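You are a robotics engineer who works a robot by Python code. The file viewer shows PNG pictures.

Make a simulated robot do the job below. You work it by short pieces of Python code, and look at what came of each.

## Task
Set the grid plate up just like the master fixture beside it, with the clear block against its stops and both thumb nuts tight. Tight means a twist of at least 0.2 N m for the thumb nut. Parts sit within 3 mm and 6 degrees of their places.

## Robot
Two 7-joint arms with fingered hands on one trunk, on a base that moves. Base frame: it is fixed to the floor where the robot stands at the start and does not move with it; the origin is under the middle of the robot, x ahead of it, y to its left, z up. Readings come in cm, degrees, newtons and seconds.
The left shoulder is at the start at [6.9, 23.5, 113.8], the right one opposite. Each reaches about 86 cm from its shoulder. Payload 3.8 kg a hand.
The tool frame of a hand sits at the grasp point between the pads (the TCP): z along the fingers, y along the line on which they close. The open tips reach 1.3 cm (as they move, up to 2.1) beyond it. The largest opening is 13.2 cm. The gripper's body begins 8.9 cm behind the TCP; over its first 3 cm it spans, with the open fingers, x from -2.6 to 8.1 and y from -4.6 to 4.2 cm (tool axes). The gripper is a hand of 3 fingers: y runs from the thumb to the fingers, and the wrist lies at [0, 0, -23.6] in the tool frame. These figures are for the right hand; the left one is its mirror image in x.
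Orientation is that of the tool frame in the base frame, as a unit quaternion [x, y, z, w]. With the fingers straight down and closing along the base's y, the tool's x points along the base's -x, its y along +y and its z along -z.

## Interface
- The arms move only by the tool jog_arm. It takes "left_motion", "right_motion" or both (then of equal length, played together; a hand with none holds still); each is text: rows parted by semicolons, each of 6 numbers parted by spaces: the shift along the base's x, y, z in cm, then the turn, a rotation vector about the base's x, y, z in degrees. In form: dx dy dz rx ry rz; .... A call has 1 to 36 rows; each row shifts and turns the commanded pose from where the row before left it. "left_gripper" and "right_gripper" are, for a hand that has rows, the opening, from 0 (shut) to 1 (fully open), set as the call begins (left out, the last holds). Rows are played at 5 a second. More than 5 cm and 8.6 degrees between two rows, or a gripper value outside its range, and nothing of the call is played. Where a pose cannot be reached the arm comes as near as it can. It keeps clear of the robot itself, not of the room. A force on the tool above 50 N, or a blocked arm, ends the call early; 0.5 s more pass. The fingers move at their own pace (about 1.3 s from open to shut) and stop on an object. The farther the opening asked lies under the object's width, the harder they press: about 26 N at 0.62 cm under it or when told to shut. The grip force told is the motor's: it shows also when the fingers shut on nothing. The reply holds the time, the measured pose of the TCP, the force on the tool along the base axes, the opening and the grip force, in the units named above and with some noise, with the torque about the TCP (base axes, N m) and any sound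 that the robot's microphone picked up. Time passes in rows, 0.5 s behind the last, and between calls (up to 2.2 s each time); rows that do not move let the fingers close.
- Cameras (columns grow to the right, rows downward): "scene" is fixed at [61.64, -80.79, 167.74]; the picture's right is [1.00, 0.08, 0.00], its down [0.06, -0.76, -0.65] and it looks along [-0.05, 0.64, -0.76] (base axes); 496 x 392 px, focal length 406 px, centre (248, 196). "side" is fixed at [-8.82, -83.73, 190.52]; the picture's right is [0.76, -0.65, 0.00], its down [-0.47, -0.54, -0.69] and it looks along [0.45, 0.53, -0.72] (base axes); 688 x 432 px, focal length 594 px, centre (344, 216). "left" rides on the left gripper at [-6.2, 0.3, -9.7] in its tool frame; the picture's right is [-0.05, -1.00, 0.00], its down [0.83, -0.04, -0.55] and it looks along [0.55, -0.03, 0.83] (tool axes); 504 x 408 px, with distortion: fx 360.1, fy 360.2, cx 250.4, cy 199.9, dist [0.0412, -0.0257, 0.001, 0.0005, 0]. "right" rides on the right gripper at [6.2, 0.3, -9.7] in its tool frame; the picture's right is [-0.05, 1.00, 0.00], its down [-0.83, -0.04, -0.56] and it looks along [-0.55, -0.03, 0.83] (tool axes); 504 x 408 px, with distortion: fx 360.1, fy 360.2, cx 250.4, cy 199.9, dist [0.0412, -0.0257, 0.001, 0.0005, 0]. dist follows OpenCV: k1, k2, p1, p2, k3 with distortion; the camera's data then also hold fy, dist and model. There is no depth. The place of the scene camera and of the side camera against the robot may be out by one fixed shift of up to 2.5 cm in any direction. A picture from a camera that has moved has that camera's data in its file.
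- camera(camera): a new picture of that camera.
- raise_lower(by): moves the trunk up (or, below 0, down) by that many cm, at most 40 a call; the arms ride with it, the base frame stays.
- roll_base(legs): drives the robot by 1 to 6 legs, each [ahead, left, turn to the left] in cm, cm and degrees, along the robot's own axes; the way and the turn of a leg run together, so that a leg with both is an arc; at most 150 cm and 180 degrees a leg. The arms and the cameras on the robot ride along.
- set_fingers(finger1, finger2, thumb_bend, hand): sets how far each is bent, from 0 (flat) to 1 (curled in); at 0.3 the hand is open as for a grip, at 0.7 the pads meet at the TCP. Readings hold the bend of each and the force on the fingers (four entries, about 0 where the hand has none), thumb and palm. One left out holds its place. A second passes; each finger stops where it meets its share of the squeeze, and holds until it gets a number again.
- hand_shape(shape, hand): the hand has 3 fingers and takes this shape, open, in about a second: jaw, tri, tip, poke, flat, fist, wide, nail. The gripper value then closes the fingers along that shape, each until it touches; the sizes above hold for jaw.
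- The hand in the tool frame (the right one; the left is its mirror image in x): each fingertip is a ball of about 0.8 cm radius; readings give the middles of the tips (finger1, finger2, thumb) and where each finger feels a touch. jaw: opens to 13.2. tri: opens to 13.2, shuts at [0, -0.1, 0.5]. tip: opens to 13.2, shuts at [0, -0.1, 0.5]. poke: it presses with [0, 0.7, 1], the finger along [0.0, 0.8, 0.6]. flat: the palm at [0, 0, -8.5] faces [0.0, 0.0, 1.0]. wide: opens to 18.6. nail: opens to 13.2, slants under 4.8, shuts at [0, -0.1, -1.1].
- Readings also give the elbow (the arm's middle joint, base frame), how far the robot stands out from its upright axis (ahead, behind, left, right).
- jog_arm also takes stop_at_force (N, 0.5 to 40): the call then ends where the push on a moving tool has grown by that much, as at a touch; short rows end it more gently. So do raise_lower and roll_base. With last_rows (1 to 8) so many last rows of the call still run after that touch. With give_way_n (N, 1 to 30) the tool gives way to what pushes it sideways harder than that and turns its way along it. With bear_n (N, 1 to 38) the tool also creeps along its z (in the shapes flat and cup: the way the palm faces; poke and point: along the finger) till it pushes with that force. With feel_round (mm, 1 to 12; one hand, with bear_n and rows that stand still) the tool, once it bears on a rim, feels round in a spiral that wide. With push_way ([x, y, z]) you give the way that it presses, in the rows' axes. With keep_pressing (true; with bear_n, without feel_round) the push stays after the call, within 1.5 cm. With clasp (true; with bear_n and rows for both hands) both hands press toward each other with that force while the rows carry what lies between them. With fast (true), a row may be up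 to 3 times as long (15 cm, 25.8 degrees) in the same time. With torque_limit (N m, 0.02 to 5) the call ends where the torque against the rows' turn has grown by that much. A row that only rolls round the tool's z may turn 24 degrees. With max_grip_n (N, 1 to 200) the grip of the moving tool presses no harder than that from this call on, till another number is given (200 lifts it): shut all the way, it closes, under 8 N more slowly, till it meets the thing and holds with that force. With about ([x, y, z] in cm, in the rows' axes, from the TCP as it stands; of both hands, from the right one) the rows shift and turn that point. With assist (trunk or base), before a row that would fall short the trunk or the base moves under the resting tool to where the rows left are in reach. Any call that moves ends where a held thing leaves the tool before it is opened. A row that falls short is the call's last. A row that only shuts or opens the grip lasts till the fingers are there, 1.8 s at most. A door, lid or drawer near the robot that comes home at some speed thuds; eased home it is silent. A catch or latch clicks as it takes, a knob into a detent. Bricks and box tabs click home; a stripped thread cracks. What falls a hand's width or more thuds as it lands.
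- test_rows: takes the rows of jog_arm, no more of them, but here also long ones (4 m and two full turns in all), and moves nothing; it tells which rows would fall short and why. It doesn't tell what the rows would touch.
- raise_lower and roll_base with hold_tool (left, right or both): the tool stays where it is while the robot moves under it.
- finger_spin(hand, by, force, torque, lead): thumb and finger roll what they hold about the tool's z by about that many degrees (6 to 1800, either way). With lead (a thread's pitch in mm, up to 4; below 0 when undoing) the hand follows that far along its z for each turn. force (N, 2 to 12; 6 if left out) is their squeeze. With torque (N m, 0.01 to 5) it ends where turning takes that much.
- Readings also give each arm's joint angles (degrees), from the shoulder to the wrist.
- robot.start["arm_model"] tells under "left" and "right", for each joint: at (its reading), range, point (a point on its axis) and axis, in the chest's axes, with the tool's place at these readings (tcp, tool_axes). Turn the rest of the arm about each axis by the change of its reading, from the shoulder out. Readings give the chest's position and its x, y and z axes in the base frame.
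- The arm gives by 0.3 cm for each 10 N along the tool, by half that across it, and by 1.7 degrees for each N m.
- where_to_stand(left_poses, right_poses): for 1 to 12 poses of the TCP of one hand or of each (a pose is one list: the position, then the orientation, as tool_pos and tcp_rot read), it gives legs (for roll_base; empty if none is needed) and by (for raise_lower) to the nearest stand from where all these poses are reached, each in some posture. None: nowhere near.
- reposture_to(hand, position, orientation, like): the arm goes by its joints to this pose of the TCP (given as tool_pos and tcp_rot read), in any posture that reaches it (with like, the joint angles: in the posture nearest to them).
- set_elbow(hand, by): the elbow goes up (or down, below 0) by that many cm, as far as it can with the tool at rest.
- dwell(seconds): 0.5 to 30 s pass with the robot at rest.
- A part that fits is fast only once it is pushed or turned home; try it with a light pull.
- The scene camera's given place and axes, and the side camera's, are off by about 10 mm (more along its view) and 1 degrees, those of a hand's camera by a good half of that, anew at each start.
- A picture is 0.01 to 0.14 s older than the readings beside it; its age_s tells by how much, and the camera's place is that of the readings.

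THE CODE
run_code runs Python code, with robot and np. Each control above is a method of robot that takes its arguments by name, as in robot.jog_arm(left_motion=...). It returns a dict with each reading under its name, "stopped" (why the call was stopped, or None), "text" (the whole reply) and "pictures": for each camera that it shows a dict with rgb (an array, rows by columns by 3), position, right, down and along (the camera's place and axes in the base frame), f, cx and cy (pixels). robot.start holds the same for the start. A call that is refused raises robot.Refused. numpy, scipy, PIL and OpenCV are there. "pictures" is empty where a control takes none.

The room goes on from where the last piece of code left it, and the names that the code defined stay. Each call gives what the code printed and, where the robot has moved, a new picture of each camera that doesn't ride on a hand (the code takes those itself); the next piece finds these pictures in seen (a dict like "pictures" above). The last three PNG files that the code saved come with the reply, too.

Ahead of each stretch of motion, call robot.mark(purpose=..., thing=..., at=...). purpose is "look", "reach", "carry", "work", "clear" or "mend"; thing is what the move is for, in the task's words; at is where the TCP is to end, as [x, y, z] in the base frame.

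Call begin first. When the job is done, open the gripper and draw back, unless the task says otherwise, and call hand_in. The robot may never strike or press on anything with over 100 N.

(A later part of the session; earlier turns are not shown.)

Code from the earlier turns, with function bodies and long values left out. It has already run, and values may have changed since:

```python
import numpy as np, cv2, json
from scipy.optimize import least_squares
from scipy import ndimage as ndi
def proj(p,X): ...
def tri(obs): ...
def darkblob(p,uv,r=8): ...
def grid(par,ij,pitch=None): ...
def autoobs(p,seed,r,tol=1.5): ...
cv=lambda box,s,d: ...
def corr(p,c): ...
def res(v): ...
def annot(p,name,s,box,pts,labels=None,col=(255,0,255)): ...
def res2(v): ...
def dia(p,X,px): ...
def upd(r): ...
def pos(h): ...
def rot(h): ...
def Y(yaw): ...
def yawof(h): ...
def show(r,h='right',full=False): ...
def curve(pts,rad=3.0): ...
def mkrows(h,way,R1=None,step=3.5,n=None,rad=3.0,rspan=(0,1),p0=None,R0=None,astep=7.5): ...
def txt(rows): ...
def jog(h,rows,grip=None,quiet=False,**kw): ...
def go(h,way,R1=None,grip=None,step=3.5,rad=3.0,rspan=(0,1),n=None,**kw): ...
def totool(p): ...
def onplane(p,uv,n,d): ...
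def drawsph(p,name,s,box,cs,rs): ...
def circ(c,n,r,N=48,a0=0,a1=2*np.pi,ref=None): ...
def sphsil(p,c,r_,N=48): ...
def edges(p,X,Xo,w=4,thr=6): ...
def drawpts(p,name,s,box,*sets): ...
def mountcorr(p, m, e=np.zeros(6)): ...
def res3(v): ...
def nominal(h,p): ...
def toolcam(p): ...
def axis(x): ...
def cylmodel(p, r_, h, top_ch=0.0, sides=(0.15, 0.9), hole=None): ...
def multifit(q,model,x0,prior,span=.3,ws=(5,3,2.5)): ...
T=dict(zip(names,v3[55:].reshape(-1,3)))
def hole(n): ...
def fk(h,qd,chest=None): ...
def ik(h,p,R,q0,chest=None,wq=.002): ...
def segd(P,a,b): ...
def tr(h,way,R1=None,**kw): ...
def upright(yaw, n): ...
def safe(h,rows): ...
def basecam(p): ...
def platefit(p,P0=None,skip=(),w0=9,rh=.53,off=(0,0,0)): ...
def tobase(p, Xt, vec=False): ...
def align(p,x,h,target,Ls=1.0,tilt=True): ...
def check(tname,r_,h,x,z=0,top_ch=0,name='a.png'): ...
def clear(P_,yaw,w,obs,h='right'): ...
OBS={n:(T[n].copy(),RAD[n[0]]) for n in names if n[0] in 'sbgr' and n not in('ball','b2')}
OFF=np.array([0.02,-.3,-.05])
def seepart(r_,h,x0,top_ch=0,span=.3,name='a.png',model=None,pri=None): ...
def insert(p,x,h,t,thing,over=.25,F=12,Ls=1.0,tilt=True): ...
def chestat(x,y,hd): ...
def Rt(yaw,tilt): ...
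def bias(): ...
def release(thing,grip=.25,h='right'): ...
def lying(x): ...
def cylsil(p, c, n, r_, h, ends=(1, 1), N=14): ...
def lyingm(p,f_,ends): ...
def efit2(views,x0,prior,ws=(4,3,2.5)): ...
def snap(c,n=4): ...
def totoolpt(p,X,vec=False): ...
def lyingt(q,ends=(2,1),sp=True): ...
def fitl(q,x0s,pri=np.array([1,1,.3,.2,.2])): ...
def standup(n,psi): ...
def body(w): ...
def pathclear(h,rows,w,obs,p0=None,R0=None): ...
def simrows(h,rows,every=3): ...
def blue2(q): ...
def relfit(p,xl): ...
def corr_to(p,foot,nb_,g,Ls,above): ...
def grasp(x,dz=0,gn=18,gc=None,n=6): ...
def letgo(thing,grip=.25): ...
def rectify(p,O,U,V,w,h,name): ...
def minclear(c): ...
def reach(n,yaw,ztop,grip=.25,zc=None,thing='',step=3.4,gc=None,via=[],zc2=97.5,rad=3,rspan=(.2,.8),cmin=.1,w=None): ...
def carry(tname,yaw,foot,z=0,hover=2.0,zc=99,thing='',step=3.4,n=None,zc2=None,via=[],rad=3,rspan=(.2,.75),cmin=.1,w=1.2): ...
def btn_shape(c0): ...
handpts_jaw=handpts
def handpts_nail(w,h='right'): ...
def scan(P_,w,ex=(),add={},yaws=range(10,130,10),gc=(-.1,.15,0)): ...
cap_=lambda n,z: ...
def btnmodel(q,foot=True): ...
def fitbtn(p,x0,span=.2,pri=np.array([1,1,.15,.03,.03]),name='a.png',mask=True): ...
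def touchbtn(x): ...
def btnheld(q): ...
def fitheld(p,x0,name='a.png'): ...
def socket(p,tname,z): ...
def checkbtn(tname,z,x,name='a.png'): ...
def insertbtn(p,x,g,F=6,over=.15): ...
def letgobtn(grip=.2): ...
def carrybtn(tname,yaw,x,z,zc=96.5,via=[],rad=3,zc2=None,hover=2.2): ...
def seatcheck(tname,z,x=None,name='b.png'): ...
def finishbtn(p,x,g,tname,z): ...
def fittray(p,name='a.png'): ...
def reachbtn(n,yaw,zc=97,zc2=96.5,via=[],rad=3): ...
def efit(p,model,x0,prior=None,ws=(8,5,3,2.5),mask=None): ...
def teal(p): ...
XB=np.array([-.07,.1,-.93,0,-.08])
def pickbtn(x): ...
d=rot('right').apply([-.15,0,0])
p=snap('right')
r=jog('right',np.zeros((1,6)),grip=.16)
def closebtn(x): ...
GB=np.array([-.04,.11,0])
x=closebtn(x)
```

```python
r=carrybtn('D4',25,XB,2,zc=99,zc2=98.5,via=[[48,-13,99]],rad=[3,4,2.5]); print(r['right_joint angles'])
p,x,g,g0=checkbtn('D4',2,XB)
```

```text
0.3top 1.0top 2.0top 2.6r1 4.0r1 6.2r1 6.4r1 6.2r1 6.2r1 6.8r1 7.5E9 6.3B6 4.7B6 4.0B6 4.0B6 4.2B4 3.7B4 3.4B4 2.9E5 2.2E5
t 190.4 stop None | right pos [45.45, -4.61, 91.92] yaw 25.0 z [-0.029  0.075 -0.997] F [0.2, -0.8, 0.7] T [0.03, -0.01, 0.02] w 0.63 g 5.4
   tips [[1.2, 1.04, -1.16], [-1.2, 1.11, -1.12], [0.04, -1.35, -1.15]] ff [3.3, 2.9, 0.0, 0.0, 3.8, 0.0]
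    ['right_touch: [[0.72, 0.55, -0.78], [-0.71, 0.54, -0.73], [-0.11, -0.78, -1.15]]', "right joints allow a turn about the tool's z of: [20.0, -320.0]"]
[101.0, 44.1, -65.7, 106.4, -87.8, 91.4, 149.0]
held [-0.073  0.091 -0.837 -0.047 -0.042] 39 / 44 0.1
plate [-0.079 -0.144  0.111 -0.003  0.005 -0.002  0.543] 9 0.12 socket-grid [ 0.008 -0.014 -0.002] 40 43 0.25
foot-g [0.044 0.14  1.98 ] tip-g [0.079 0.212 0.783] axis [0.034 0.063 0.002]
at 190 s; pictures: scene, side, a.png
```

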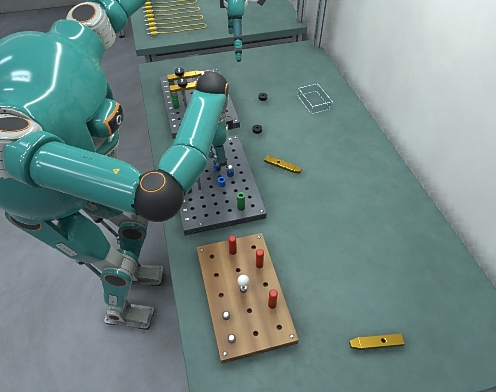

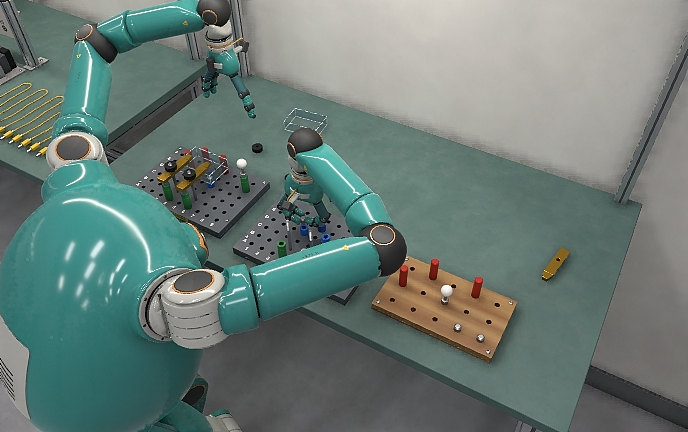

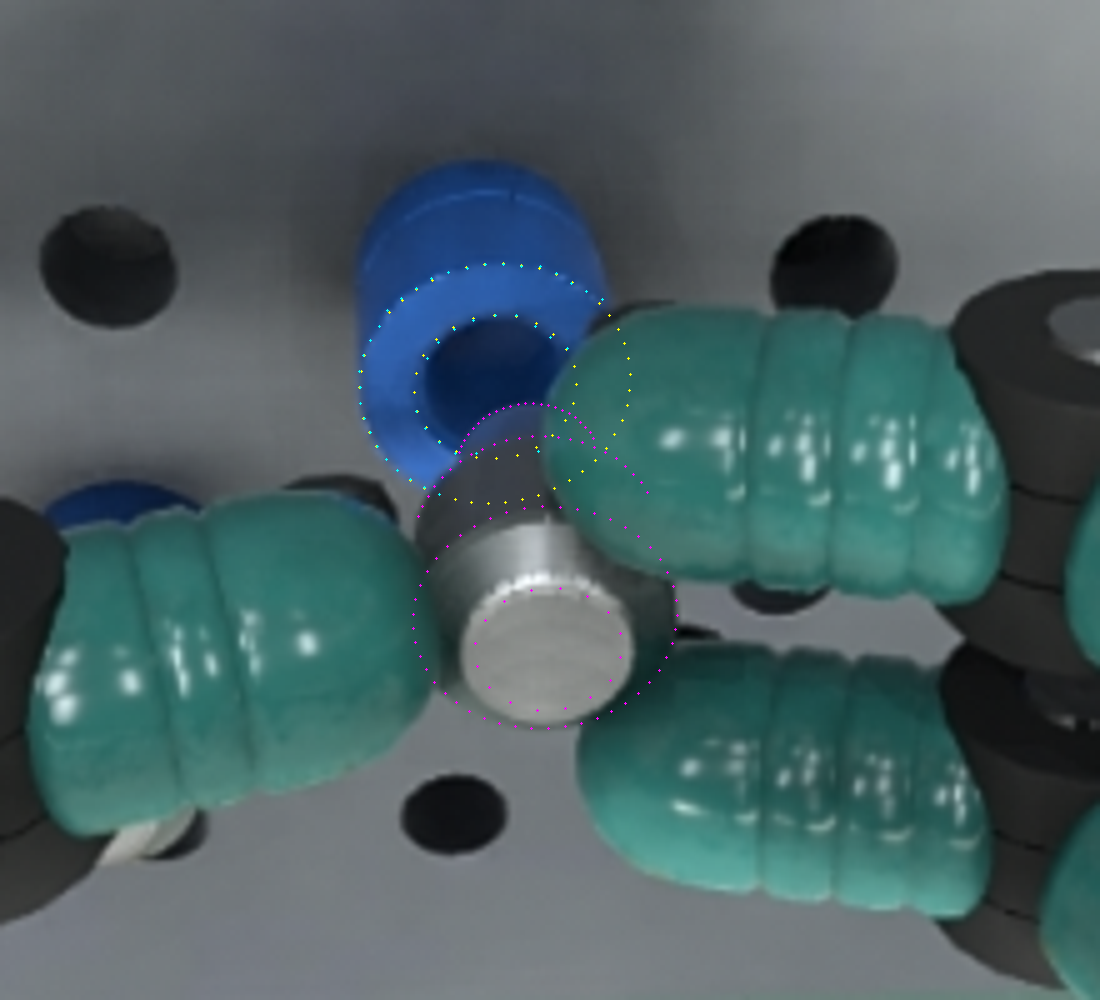

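```python
finishbtn(p,x,g,'D4',2)
x=reachbtn('s4',64,zc=99.5,via=[[49.5,-13,99]],rad=[2.5,4,3])
```

```text
corr [-0.008 -0.119 -2.03 ] [-3.43  1.7   0.  ]
t 192.5 stop None | right pos [45.43, -4.78, 90.01] yaw 24.8 z [-0.06   0.013 -0.998] F [1.2, 0.4, 1.7] T [-0.04, -0.01, 0.01] w 0.66 g 5.5
   tips [[1.13, 0.91, -1.11], [-1.2, 1.11, -1.12], [0.04, -1.35, -1.15]] ff [2.9, 3.7, 0.1, 0.1, 5.7, 0.0]
    ['right_touch: [[0.61, 0.49, -1.0], [-0.71, 0.61, -0.55], [-0.25, -0.71, -0.83]]', "right joints allow a turn about the tool's z of: [20.0, -320.0]"]
seat [-0.069  0.007  0.016] 34 36 0.18
t 193.9 stop None | right pos [45.39, -4.72, 89.83] yaw 24.8 z [-0.062  0.013 -0.998] F [0.5, -0.4, 0.3] T [-0.05, 0.03, 0.0] w 2.47 g 0.2
   tips [[1.19, 2.11, -0.96], [-1.22, 2.15, -1.09], [0.07, -2.29, -1.19]] ff [0.0, 0.1, 0.1, 0.0, 0.0, 0.1]
    ['left_mean force: [0.01, 0.08, -0.05]', 'right_mean force: [0.63, 0.06, 0.6]', "right joints allow a turn about the tool's z of: [20.0, -320.0]"]
seat [-0.112 -0.014  0.044] 60 70 0.25
0.7D4 2.2D4 3.7B4 4.2B4 4.8B4 5.1B6 4.7B6 4.6B6 5.6B6 6.2E9 6.2r1 5.0r1 4.7r1 4.7r1 4.9r1 4.4ball 4.4ball 5.4ball 5.1ball 4.1s5 2.3top 1.4top
t 198.7 stop None | right pos [52.7, -46.88, 89.21] yaw 64.0 z [ 0.  0. -1.] F [0.5, 0.4, 0.0] T [0.02, 0.01, 0.01] w 2.48 g 0.2
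   tips [[1.19, 2.11, -0.96], [-1.22, 2.15, -1.09], [0.07, -2.29, -1.19]] ff [0.1, 0.1, 0.0, 0.0, 0.1, 0.0]
    ["right joints allow a turn about the tool's z of: [120.0, -210.0]"]
tray button [-0.212  0.106  0.585] z0 0.48 65 72 0.18
at 199 s; pictures: scene, side, b.png, a.png
```

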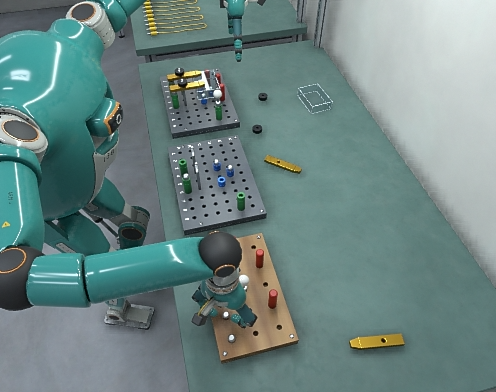

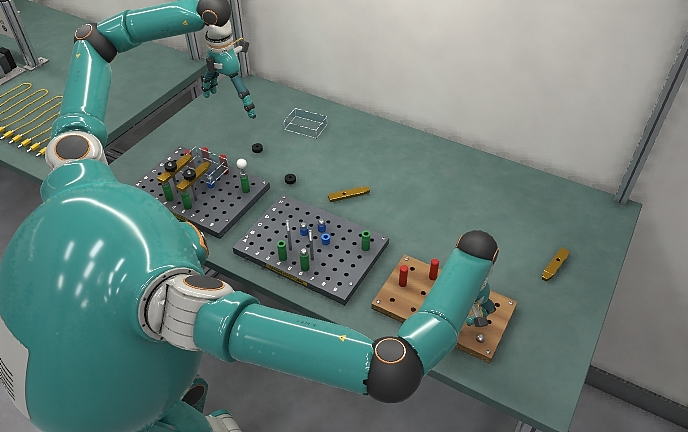

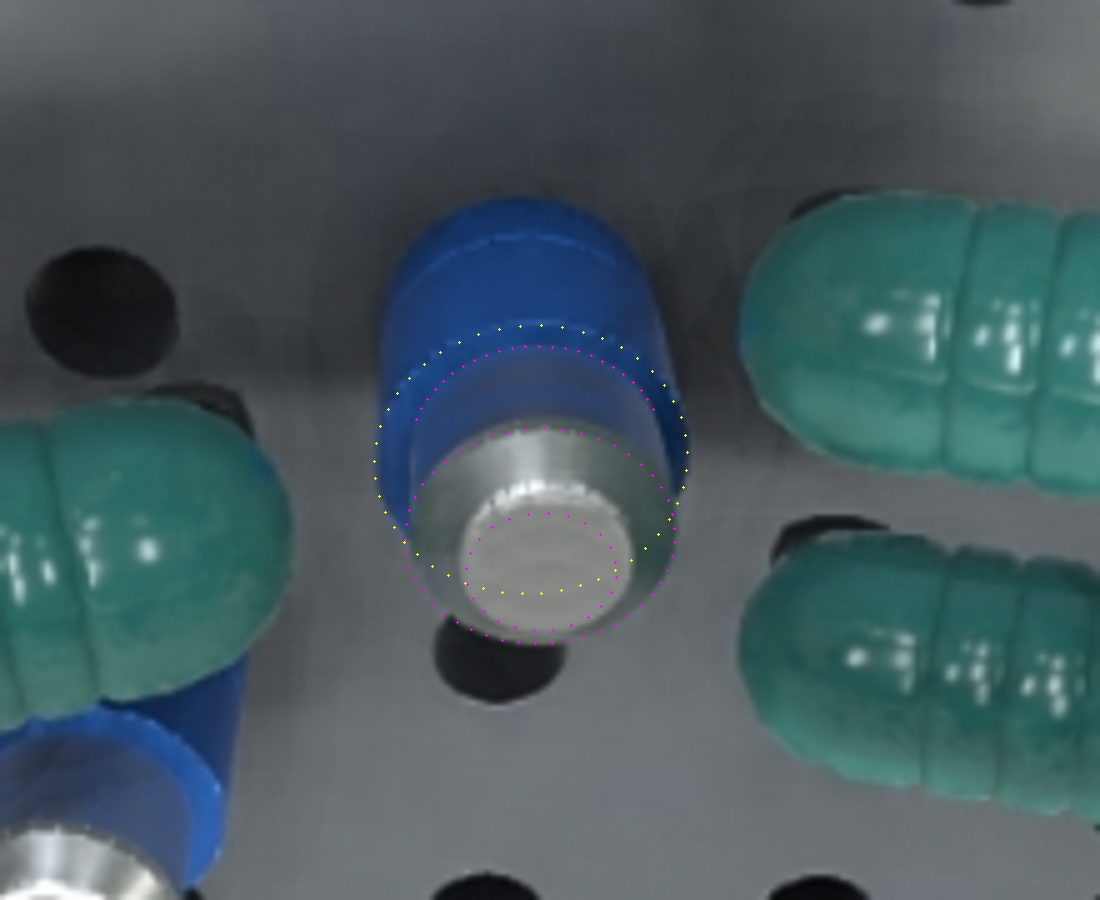

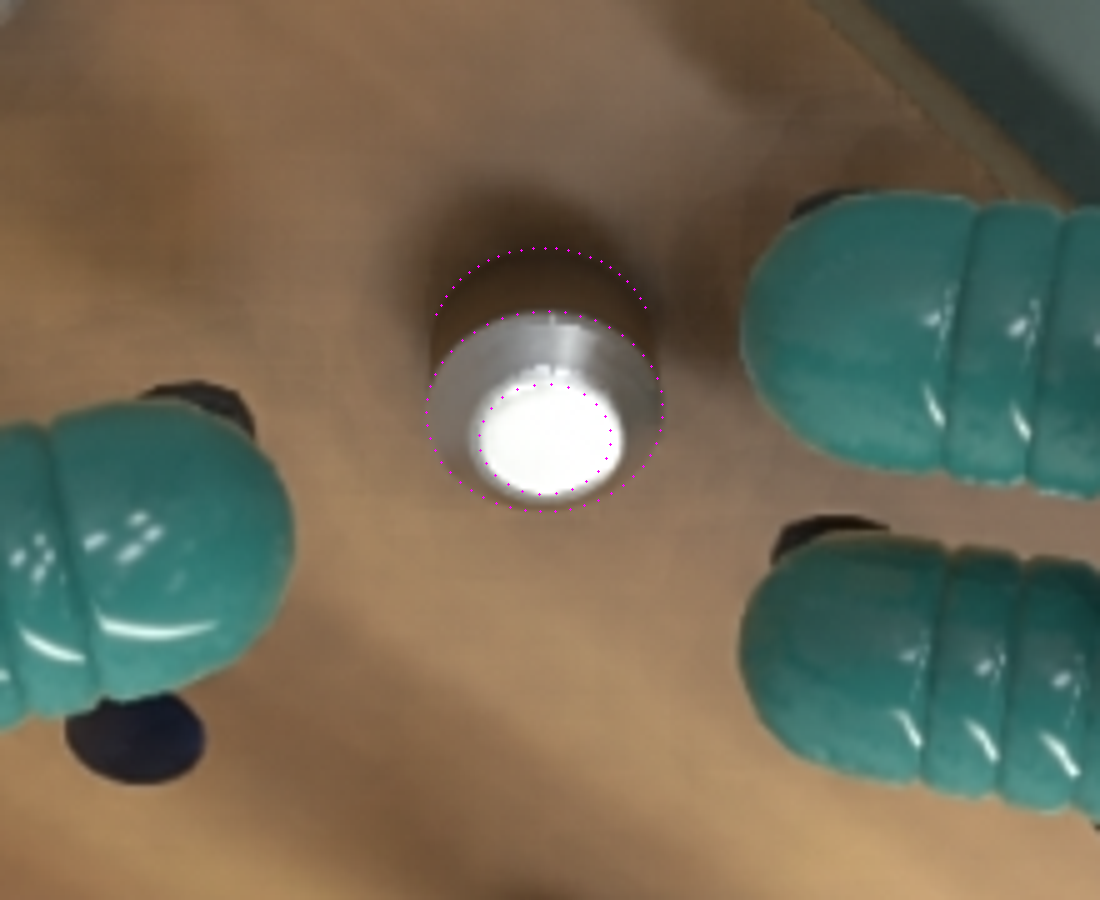

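```python
XB=np.array([-.07,.1,-.9,-.01,-.06])
def pickbtn(x):
    r=touchbtn(x); assert r['stopped']
    return closebtn(fittray(snap('right')))
x=pickbtn(x)
r=carrybtn('D6',63,XB,2,zc=98,zc2=98,via=[[49.5,-20,98]],rad=[3,4,2.5]); print(r['right_joint angles'])
p,x,g,g0=checkbtn('D6',2,XB)
```

```text
t 200.9 stop stopped in row 7 (right hand): the force on the tool changed by as much as was asked; the commanded pose now lies on the row's line, as far along as the tool got | right pos [52.88, -46.73, 87.72] yaw 64.0 z [ 0.001  0.003 -1.   ] F [-0.1, -1.2, 1.8] T [0.0, 0.01, -0.01] w 2.61 g 0.0
   tips [[1.24, 2.11, -1.06], [-1.22, 2.15, -1.09], [0.05, -2.15, -1.25]] ff [0.7, 0.6, 0.1, 0.0, 0.9, 0.0]
    ['right_touch: [[1.23, 1.73, -0.3], [-1.13, 1.62, -0.28], [-0.01, -2.23, -0.35]]', "right joints allow a turn about the tool's z of: [120.0, -220.0]", "stopped in row 7 (right hand): the force on the tool changed by as much as was asked; the commanded pose now lies on the row's line, as far along as the tool got"]
tray button [-0.011  0.047 -0.905] z0 -1.01 65 74 0.16
shift [ 0.04 -0.05 -0.  ]
t 202.6 stop None | right pos [52.89, -46.75, 87.67] yaw 64.0 z [ 0.001  0.003 -1.   ] F [-1.1, 1.0, 0.2] T [0.04, 0.0, -0.02] w 0.72 g 7.8
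   tips [[1.17, 1.05, -1.16], [-1.22, 1.03, -1.06], [0.07, -1.38, -1.22]] ff [4.3, 4.9, 0.0, 0.0, 5.5, 0.1]
    ['left_mean force: [0.03, 0.2, 0.03]', 'right_mean force: [-0.44, 0.24, 1.77]', 'right_touch: [[0.66, 0.5, -0.63], [-0.62, 0.46, -0.46], [0.02, -0.75, -1.27]]', "right joints allow a turn about the tool's z of: [120.0, -220.0]"]
button [-0.022  0.061 -0.969  0.015 -0.039] 28 / 36 0.18
0.2top 0.9top 1.9top 3.8top 4.8ball 6.2ball 6.0ball 5.4ball 5.7ball 5.3r1 4.9r1 4.9r1 5.8r1 6.7E9 5.9E9 4.7B6 3.2B6 2.3B6 1.6B6 1.4B6 1.3B6
t 207.2 stop None | right pos [47.39, -10.72, 91.91] yaw 63.0 z [-0.058  0.018 -0.998] F [-0.4, 0.1, 0.3] T [0.01, 0.01, 0.01] w 0.64 g 8.1
   tips [[1.24, 0.81, -1.09], [-1.22, 1.03, -1.06], [0.05, -1.31, -1.25]] ff [3.3, 4.2, 0.0, 0.0, 5.7, 0.0]
    ['right_touch: [[0.65, 0.55, -0.79], [-0.75, 0.54, -0.71], [-0.05, -0.72, -1.13]]', "right joints allow a turn about the tool's z of: [70.0, -270.0]"]
[96.3, 49.3, -62.2, 105.1, -87.9, 96.8, 103.4]
held [-0.05   0.048 -0.928 -0.013 -0.095] 46 / 52 0.18
plate [-0.108 -0.155 -0.037 -0.005  0.001 -0.002  0.54 ] 17 0.15 socket-grid [-0.028  0.003 -0.009] 32 39 0.25
foot-g [-0.144 -0.176  2.021] tip-g [-0.107 -0.189  0.821] axis [ 0.032 -0.006  0.001]
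at 207 s; pictures: scene, side, b.png, a.png
```

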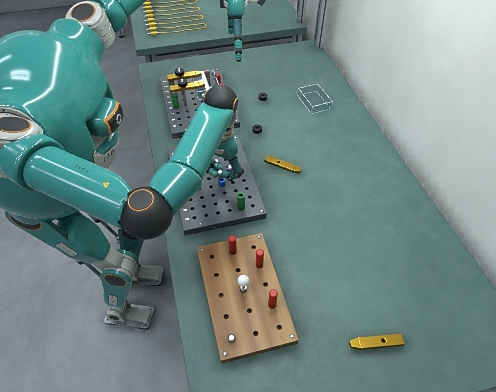

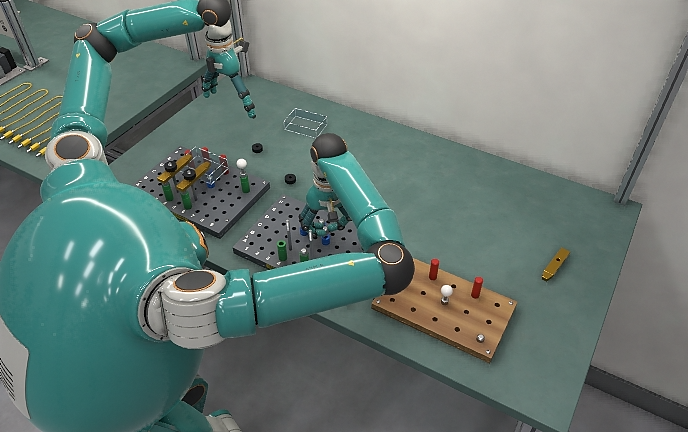

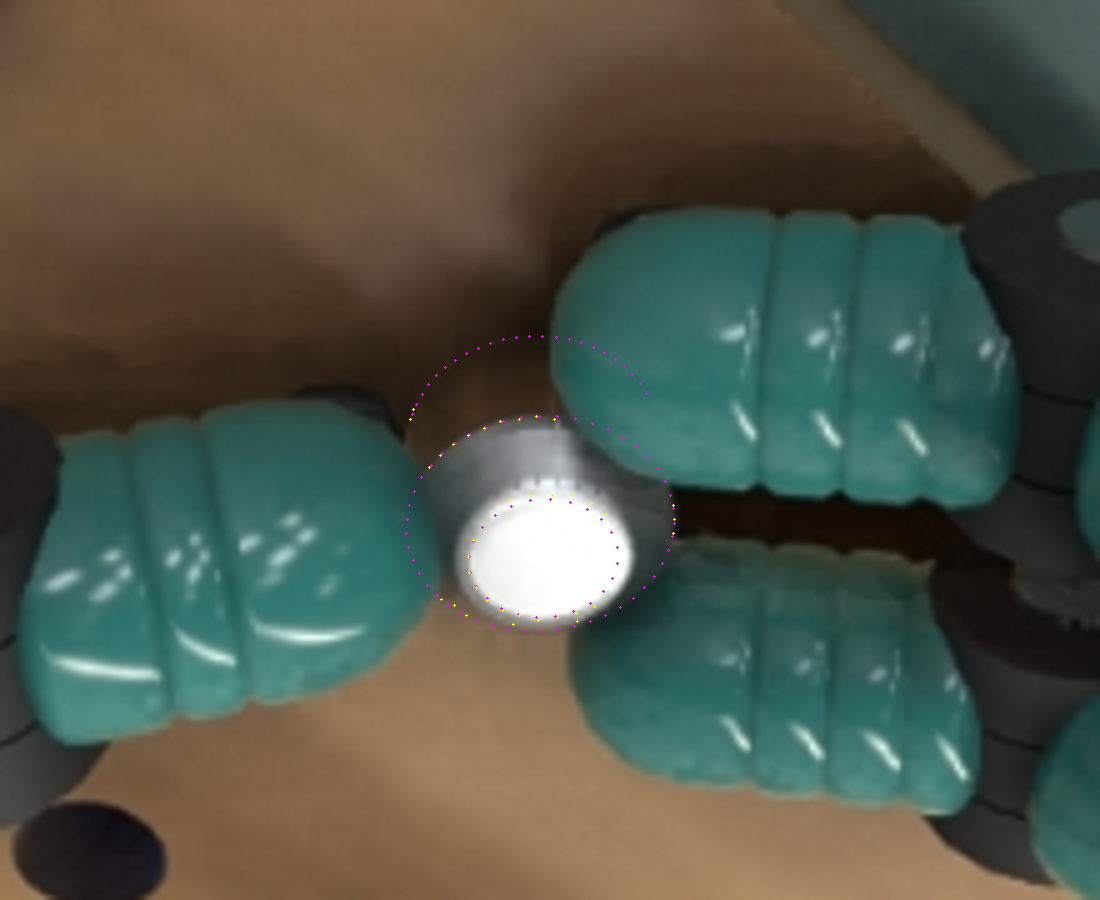

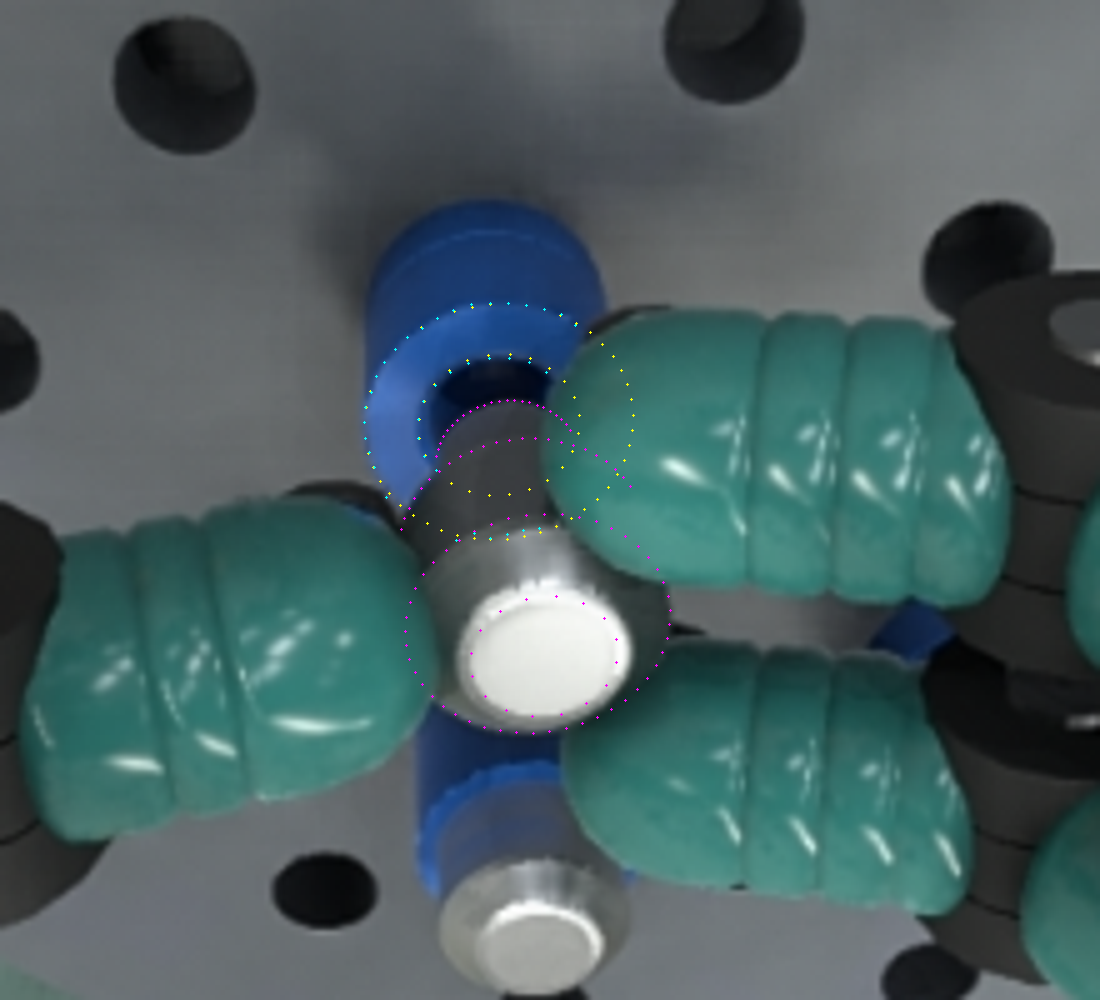

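```python
finishbtn(p,x,g,'D6',2)
x=reachbtn('s5',68,zc=98.5,via=[[49.5,-20,98]],rad=[2.5,4,3])
x=pickbtn(x)
r=carrybtn('A4',68,XB,5,zc=97.5,zc2=100,via=[[*(hole('A8')+OFF)[:2],100]],rad=[3,4,1.5]); print(r['right_joint angles'])
p,x,g,g0=checkbtn('A4',5,XB)
```

```text
corr [ 0.146  0.184 -2.03 ] [0.61 1.77 0.  ]
t 209.3 stop None | right pos [47.56, -10.17, 89.92] yaw 63.0 z [-0.089  0.027 -0.996] F [0.6, -0.6, 0.8] T [0.0, -0.02, 0.01] w 0.64 g 8.0
   tips [[1.24, 0.81, -1.09], [-1.22, 1.03, -1.06], [0.05, -1.39, -1.38]] ff [3.6, 4.1, 0.0, 0.1, 6.6, 0.1]
    ['right_touch: [[0.72, 0.45, -0.74], [-0.7, 0.55, -0.68], [0.03, -0.68, -1.02]]', "right joints allow a turn about the tool's z of: [70.0, -270.0]"]
seat [-0.089  0.048 -0.009] 25 33 0.4
t 210.6 stop None | right pos [47.55, -10.18, 89.87] yaw 63.0 z [-0.089  0.027 -0.996] F [-0.8, 0.0, -0.3] T [0.0, 0.0, 0.03] w 2.66 g 0.1
   tips [[1.08, 2.14, -1.08], [-1.28, 2.07, -1.1], [0.0, -2.25, -1.22]] ff [0.0, 0.1, 0.1, 0.0, 0.1, 0.0]
    ['left_mean force: [-0.13, -0.03, 0.12]', 'right_mean force: [0.15, -0.01, 0.4]', "right joints allow a turn about the tool's z of: [70.0, -270.0]"]
seat [ 0.026  0.051 -0.001] 78 79 0.14
0.7D6 1.7B6 1.9B6 2.7B6 3.0B6 4.2B6 5.7E9 6.8E9 5.3r1 4.4r1 4.4r1 4.7r1 4.5ball 4.3ball 4.8ball 5.7ball 7.2ball 7.2top 4.3top 2.3top 1.4top
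t 215.2 stop None | right pos [54.5, -51.56, 89.26] yaw 67.8 z [ 0.002 -0.006 -1.   ] F [-0.1, 0.0, 0.0] T [0.04, 0.02, -0.02] w 2.64 g 0.1
   tips [[1.08, 2.14, -1.08], [-1.28, 2.07, -1.1], [0.0, -2.25, -1.22]] ff [0.0, 0.0, 0.1, 0.0, 0.0, 0.0]
    ["right joints allow a turn about the tool's z of: [140.0, -200.0]"]
tray button [-0.148  0.2    0.467] z0 0.53 67 72 0.12
t 217.4 stop stopped in row 7 (right hand): the force on the tool changed by as much as was asked; the commanded pose now lies on the row's line, as far along as the tool got | right pos [54.39, -51.33, 87.81] yaw 67.8 z [ 0.003 -0.005 -1.   ] F [-1.0, -0.1, 1.5] T [0.0, 0.02, -0.01] w 2.67 g 0.0
   tips [[1.08, 2.14, -1.08], [-1.28, 2.07, -1.1], [0.0, -2.25, -1.22]] ff [0.1, 1.1, 0.0, 0.0, 0.1, 0.0]
    ['right_touch: [-, [-1.3, 1.73, -0.27], -]', "right joints allow a turn about the tool's z of: [140.0, -200.0]", "stopped in row 7 (right hand): the force on the tool changed by as much as was asked; the commanded pose now lies on the row's line, as far along as the tool got"]
tray button [-0.036 -0.077 -0.901] z0 -0.92 67 77 0.18
shift [ 0.17 -0.07  0.  ]
t 219.0 stop None | right pos [54.44, -51.47, 87.62] yaw 68.0 z [ 0.003 -0.005 -1.   ] F [0.1, -0.6, 1.4] T [-0.01, 0.02, 0.0] w 0.74 g 6.4
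   tips [[1.29, 0.99, -1.04], [-1.17, 1.0, -1.11], [0.13, -1.37, -1.18]] ff [2.3, 3.4, 0.0, 0.0, 3.8, 0.1]
    ['left_mean force: [0.25, 0.16, 0.18]', 'right_mean force: [-0.11, 0.32, 0.34]', 'right_touch: [[0.6, 0.4, -0.76], [-0.73, 0.44, -0.58], [0.0, -0.75, -1.17]]', "right joints allow a turn about the tool's z of: [140.0, -200.0]"]
button [ 0.001  0.061 -0.957  0.031 -0.029] 29 / 36 0.22
0.2top 0.9top 1.9top 3.8top 6.8top 8.7ball 7.5ball 6.8ball 6.4ball 6.6ball 7.4ball 7.3r1 7.2r1 7.6r1 8.8r1 8.6B6 6.6B6 4.7B6 3.9B6 3.2B6 3.6B6 1.8B4 1.0B4 1.0B4
t 224.2 stop None | right pos [37.09, -7.76, 95.1] yaw 68.3 z [-0.061  0.022 -0.998] F [0.1, 0.1, -0.9] T [0.05, 0.01, -0.01] w 0.53 g 8.1
   tips [[1.29, 0.99, -1.04], [-1.2, 1.02, -1.0], [0.04, -1.33, -1.28]] ff [4.2, 5.0, 0.1, 0.0, 7.0, 0.0]
    ['right_touch: [[0.72, 0.42, -0.59], [-0.72, 0.39, -0.66], [-0.05, -0.69, -0.96]]', "right joints allow a turn about the tool's z of: [50.0, -290.0]"]
[105.4, 50.1, -64.3, 123.4, -78.9, 93.8, 119.0]
held [-0.027  0.066 -0.894 -0.009 -0.092] 42 / 46 0.21
plate [-0.132 -0.103  0.031 -0.004 -0.    -0.003  0.536] 15 0.12 socket-grid [-0.022  0.026  0.004] 28 33 0.22
foot-g [ 0.174 -0.059  2.103] tip-g [ 0.205 -0.063  0.903] axis [0.026 0.001 0.   ]
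at 224 s; pictures: scene, side, b.png, a.png
```

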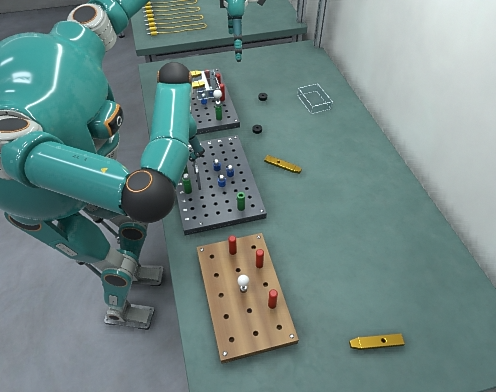

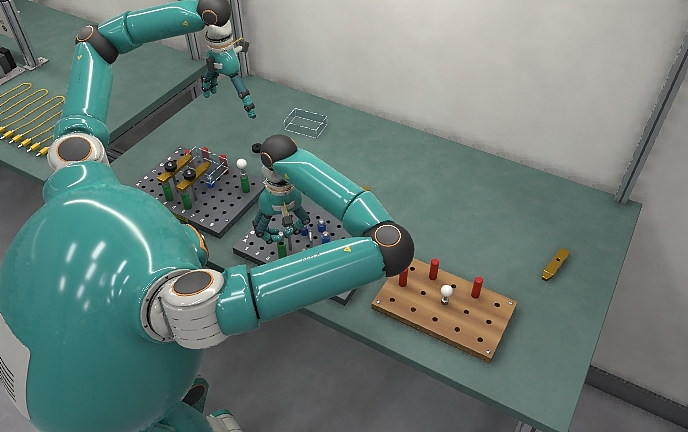

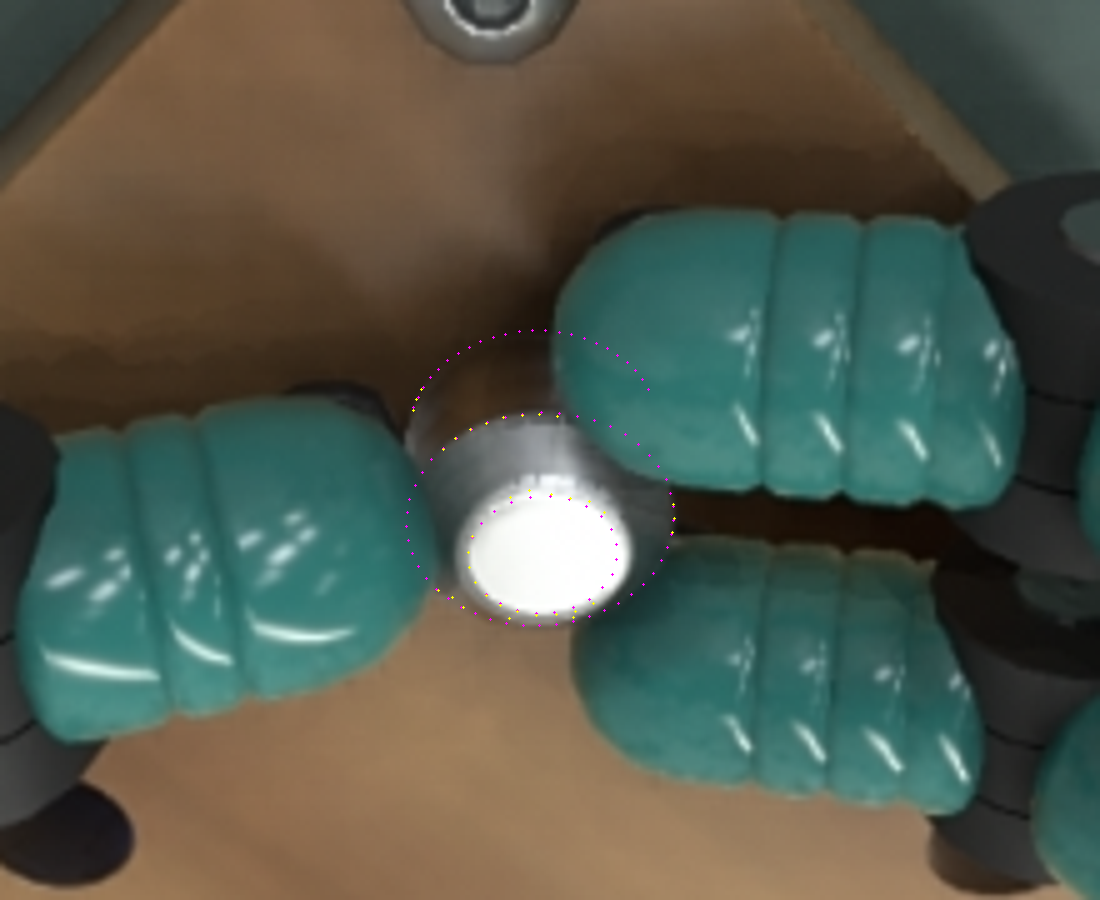

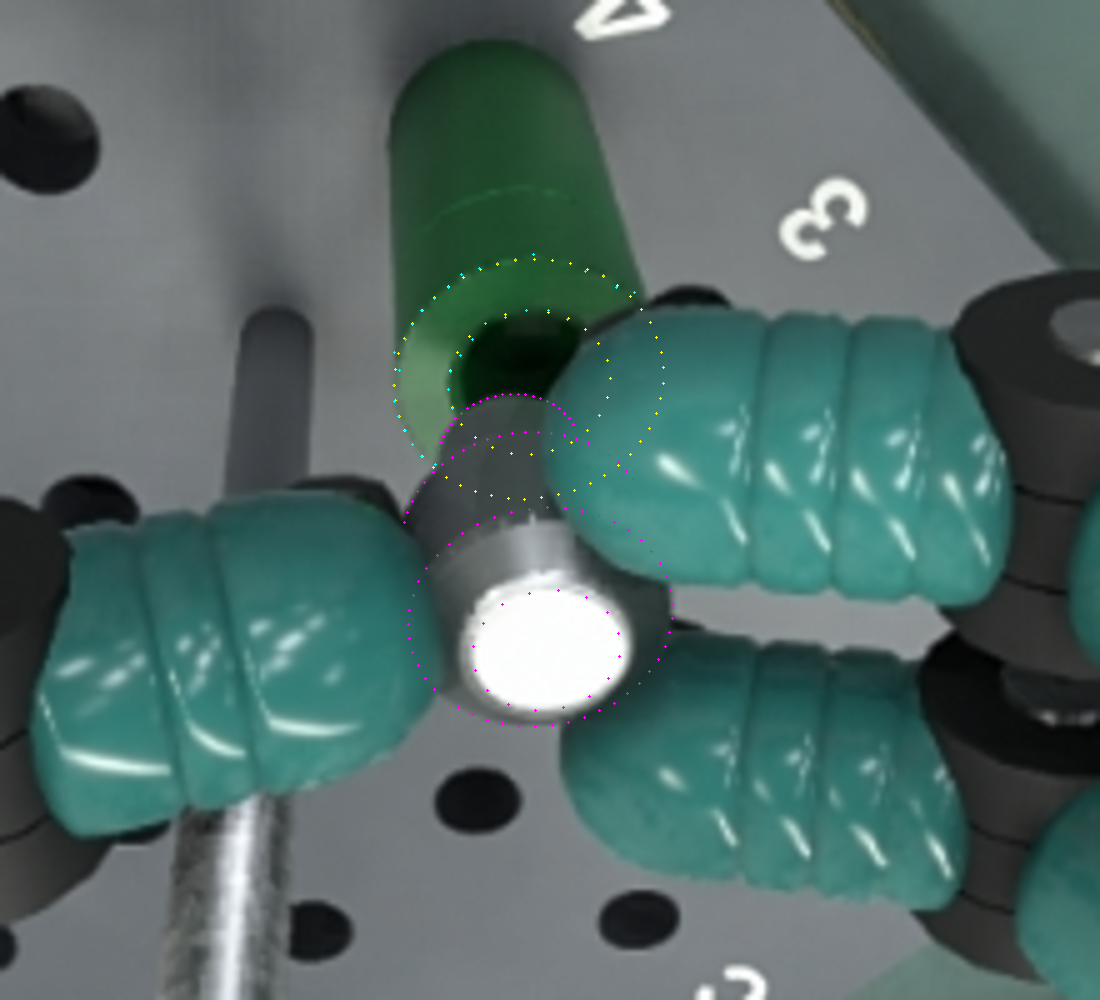

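```python
finishbtn(p,x,g,'A4',5)
handpts=handpts_jaw
red=lambda n:{n:(hole(n)+[0,0,5.5],.9)}
gcr=(-.09,.2,0)
for n,ex in [('r1',[]),('r2',['r1']),('r4',['r1','r2'])]:
    print(n); scan(T[n]-[0,0,.55],3.1,ex+[n],yaws=range(20,115,8),gc=gcr)
for n,add in [('F6',{}),('F4',red('F6')),('E3',{**red('F6'),**red('F4')})]:
    print(n); scan(hole(n)+[0,0,4.95],3.5,[n],add,yaws=range(20,115,8),gc=gcr)
handpts=handpts_nail
```

```text
corr [-0.168  0.078 -2.13 ] [0.17 1.52 0.  ]
t 226.3 stop None | right pos [36.88, -7.73, 93.02] yaw 68.2 z [-0.087  0.018 -0.996] F [0.2, 0.3, 1.9] T [-0.02, -0.01, -0.01] w 0.53 g 8.4
   tips [[1.2, 0.87, -1.12], [-1.2, 1.02, -1.0], [0.04, -1.33, -1.28]] ff [4.1, 5.8, 0.0, 0.0, 8.8, 0.1]
    ['right_touch: [[0.72, 0.52, -0.76], [-0.8, 0.51, -0.58], [-0.06, -0.66, -1.03]]', "right joints allow a turn about the tool's z of: [50.0, -290.0]"]
seat [-0.061 -0.046  0.037] 32 39 0.19
t 227.9 stop None | right pos [36.86, -7.75, 92.98] yaw 68.2 z [-0.088  0.02  -0.996] F [0.3, 0.7, 0.0] T [0.01, 0.0, 0.01] w 2.61 g 0.1
   tips [[1.17, 2.04, -1.17], [-1.22, 2.1, -1.17], [-0.08, -2.36, -1.17]] ff [0.1, 0.1, 0.1, 0.0, 0.0, 0.1]
    ['left_mean force: [-0.15, -0.03, -0.03]', 'right_mean force: [0.2, 0.24, 0.54]', "right joints allow a turn about the tool's z of: [50.0, -290.0]"]
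seat [-0.061 -0.008 -0.   ] 59 68 0.11
r1
   20:3.5r2 28:3.0r2 36:2.6r2 44:2.2r2 52:2.0r2 60:1.8r2 68:1.8r2 76:1.9r2 84:2.1r2 92:2.4r2 100:2.8r2 108:3.2r2
r2
   20:3.0ball 28:3.5ball 36:3.9ball 44:4.4ball 52:4.7ball 60:4.3ball 68:4.0ball 76:3.6ball 84:3.3ball 92:2.8ball 100:2.4ball 108:1.9ball
r4
   20:1.9ball 28:1.5ball 36:1.3ball 44:1.2ball 52:1.3ball 60:1.4ball 68:1.4ball 76:1.3ball 84:1.3ball 92:1.4ball 100:1.6ball 108:1.9ball
F6
   20:0.8E5 28:0.7E5 36:0.7E5 44:0.7E5 52:0.8E5 60:1.0E5 68:1.0E5 76:0.8E5 84:0.8E5 92:0.7E5 100:0.8E5 108:0.9E5
F4
   20:0.6F6 28:0.7F6 36:0.9F6 44:1.2F6 52:1.6F6 60:2.1F6 68:2.1D4 76:1.9E5 84:1.6E5 92:1.3E5 100:1.0E5 108:0.9E5
E3
   20:1.2F4 28:0.7F4 36:0.3F4 44:-0.2F4 52:-0.5F4 60:-0.8F4 68:-0.8F4 76:-0.7F4 84:-0.4F4 92:0.1F4 100:0.5F4 108:0.9D4
at 228 s; pictures: scene, side, a.png, b.png
```

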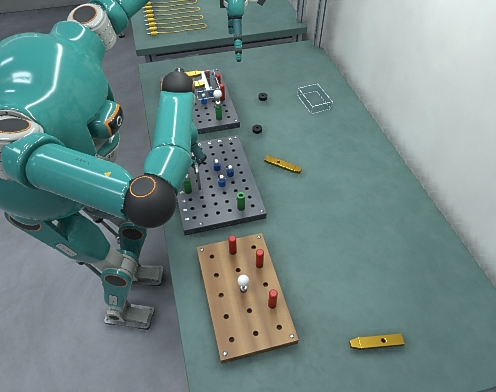

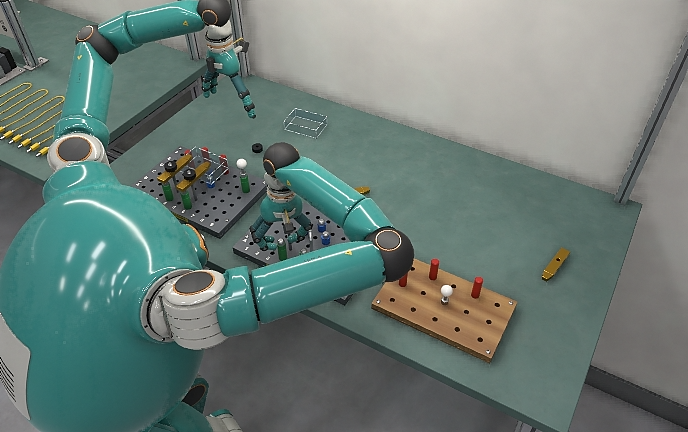

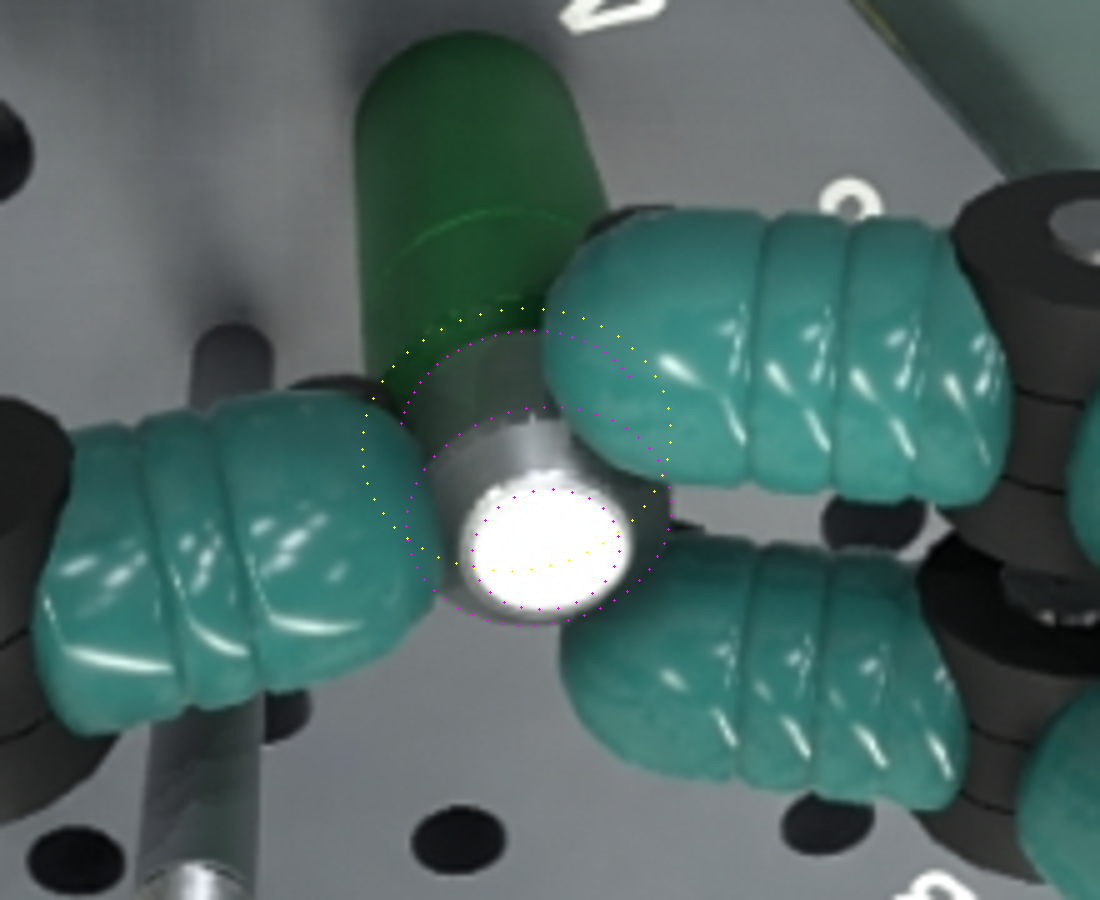

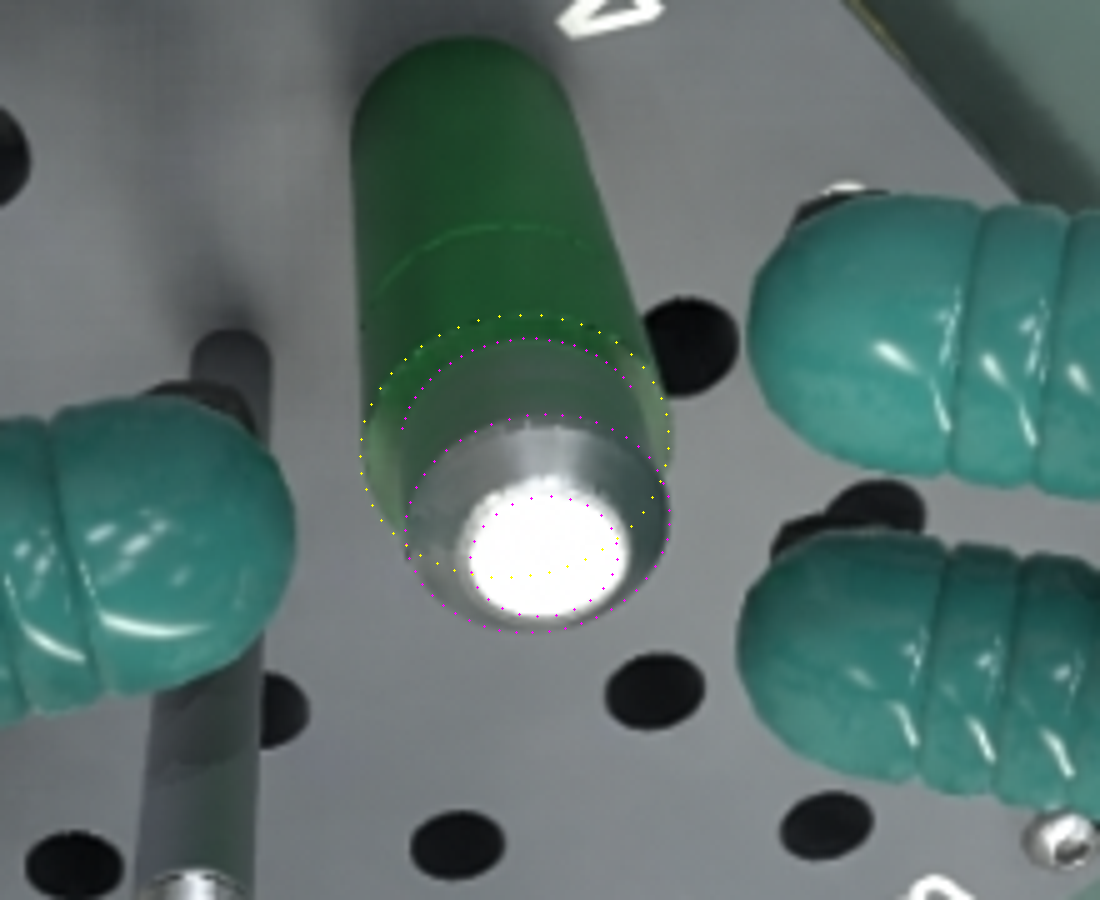

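```python
GR=np.array([-.08,.18,0]); R1=Y(64); tgt=T['r1']+OFF-R1.apply(GR+[0,0,-.5]); p0=pos('right')
robot.mark(purpose='reach',thing='red stop',at=tgt.round(2).tolist())
rows=mkrows('right',[[p0[0],p0[1],100],[42,-17,100.5],[tgt[0],tgt[1],98]],R1,step=3.2,rad=[1.5,4],rspan=(.3,1)); c=pathclear('right',rows,2.7,{k:v for k,v in OBS.items() if k!='A4'}); print(c); assert minclear(c)>.1
r=jog('right',safe('right',rows))
r=upd(robot.hand_shape(shape='jaw',hand='right')); handpts=handpts_jaw; del OBS['r1']
rows=np.vstack([[[0,0,-.15,0,0,0]]*3,mkrows('right',[tgt],R1,p0=pos('right')-[0,0,.45],n=7)])
r=jog('right',safe('right',rows),grip=.235)
def redmodel(q):
    def m(x):
        c=np.array(x[:3]); n=axis(x); return cylsil(q,c+n*.15,n,.9,5.35,ends=(2,1),N=20)
    return m
def seered(x0,name='a.png',span=.2):
    p=snap('right'); q=toolcam(p); m=teal(q); out=[]
    for a in (-span,0,span):
        for b in (-span,0,span):
            try: out.append(efit(q,redmodel(q),np.array(x0)+[a,b,0,0,0],prior=np.array([1,1,.2,.1,.1]),ws=(6,4,2.5),mask=m))
            except Exception: pass
    x,I=max(out,key=lambda a:a[1]['inl']); print('red',x.round(3),I['inl'],'/',I['n'],I['med'])
    drawpts(q,name,4,(130,80,390,290),I['u']); return p,x
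p,x=seered([-.08,.18,-.5,0,0])
```

```text
0.8B6 1.1B4 2.6B4 3.0B6 3.2B6 3.9B6 4.9B6 6.3B6 8.2r1 6.5r1 5.4r1 5.1r1 5.1r1
t 231.0 stop None | right pos [52.72, -31.06, 97.9] yaw 63.8 z [ 0.001 -0.006 -1.   ] F [0.3, -0.8, -0.2] T [-0.04, 0.0, -0.02] w 2.61 g 0.0
   tips [[1.17, 2.04, -1.17], [-1.22, 2.1, -1.17], [-0.08, -2.36, -1.17]] ff [0.0, 0.1, 0.0, 0.0, 0.0, 0.0]
    ["right joints allow a turn about the tool's z of: [100.0, -240.0]"]
t 234.3 stop None | right pos [52.59, -30.97, 92.58] yaw 64.3 z [ 0.001  0.003 -1.   ] F [-0.3, 0.4, 0.4] T [-0.02, -0.02, 0.05] w 2.88 g 0.1
   tips [[1.19, 2.05, 0.4], [-1.25, 2.01, 0.4], [-0.06, -2.1, 0.33]] ff [0.0, 0.1, 0.0, 0.1, 0.1, 0.0]
    ["right joints allow a turn about the tool's z of: [100.0, -240.0]"]
red [-0.24   0.085 -0.551  0.024 -0.007] 103 / 107 0.16
at 234 s; pictures: scene, side, a.png
```

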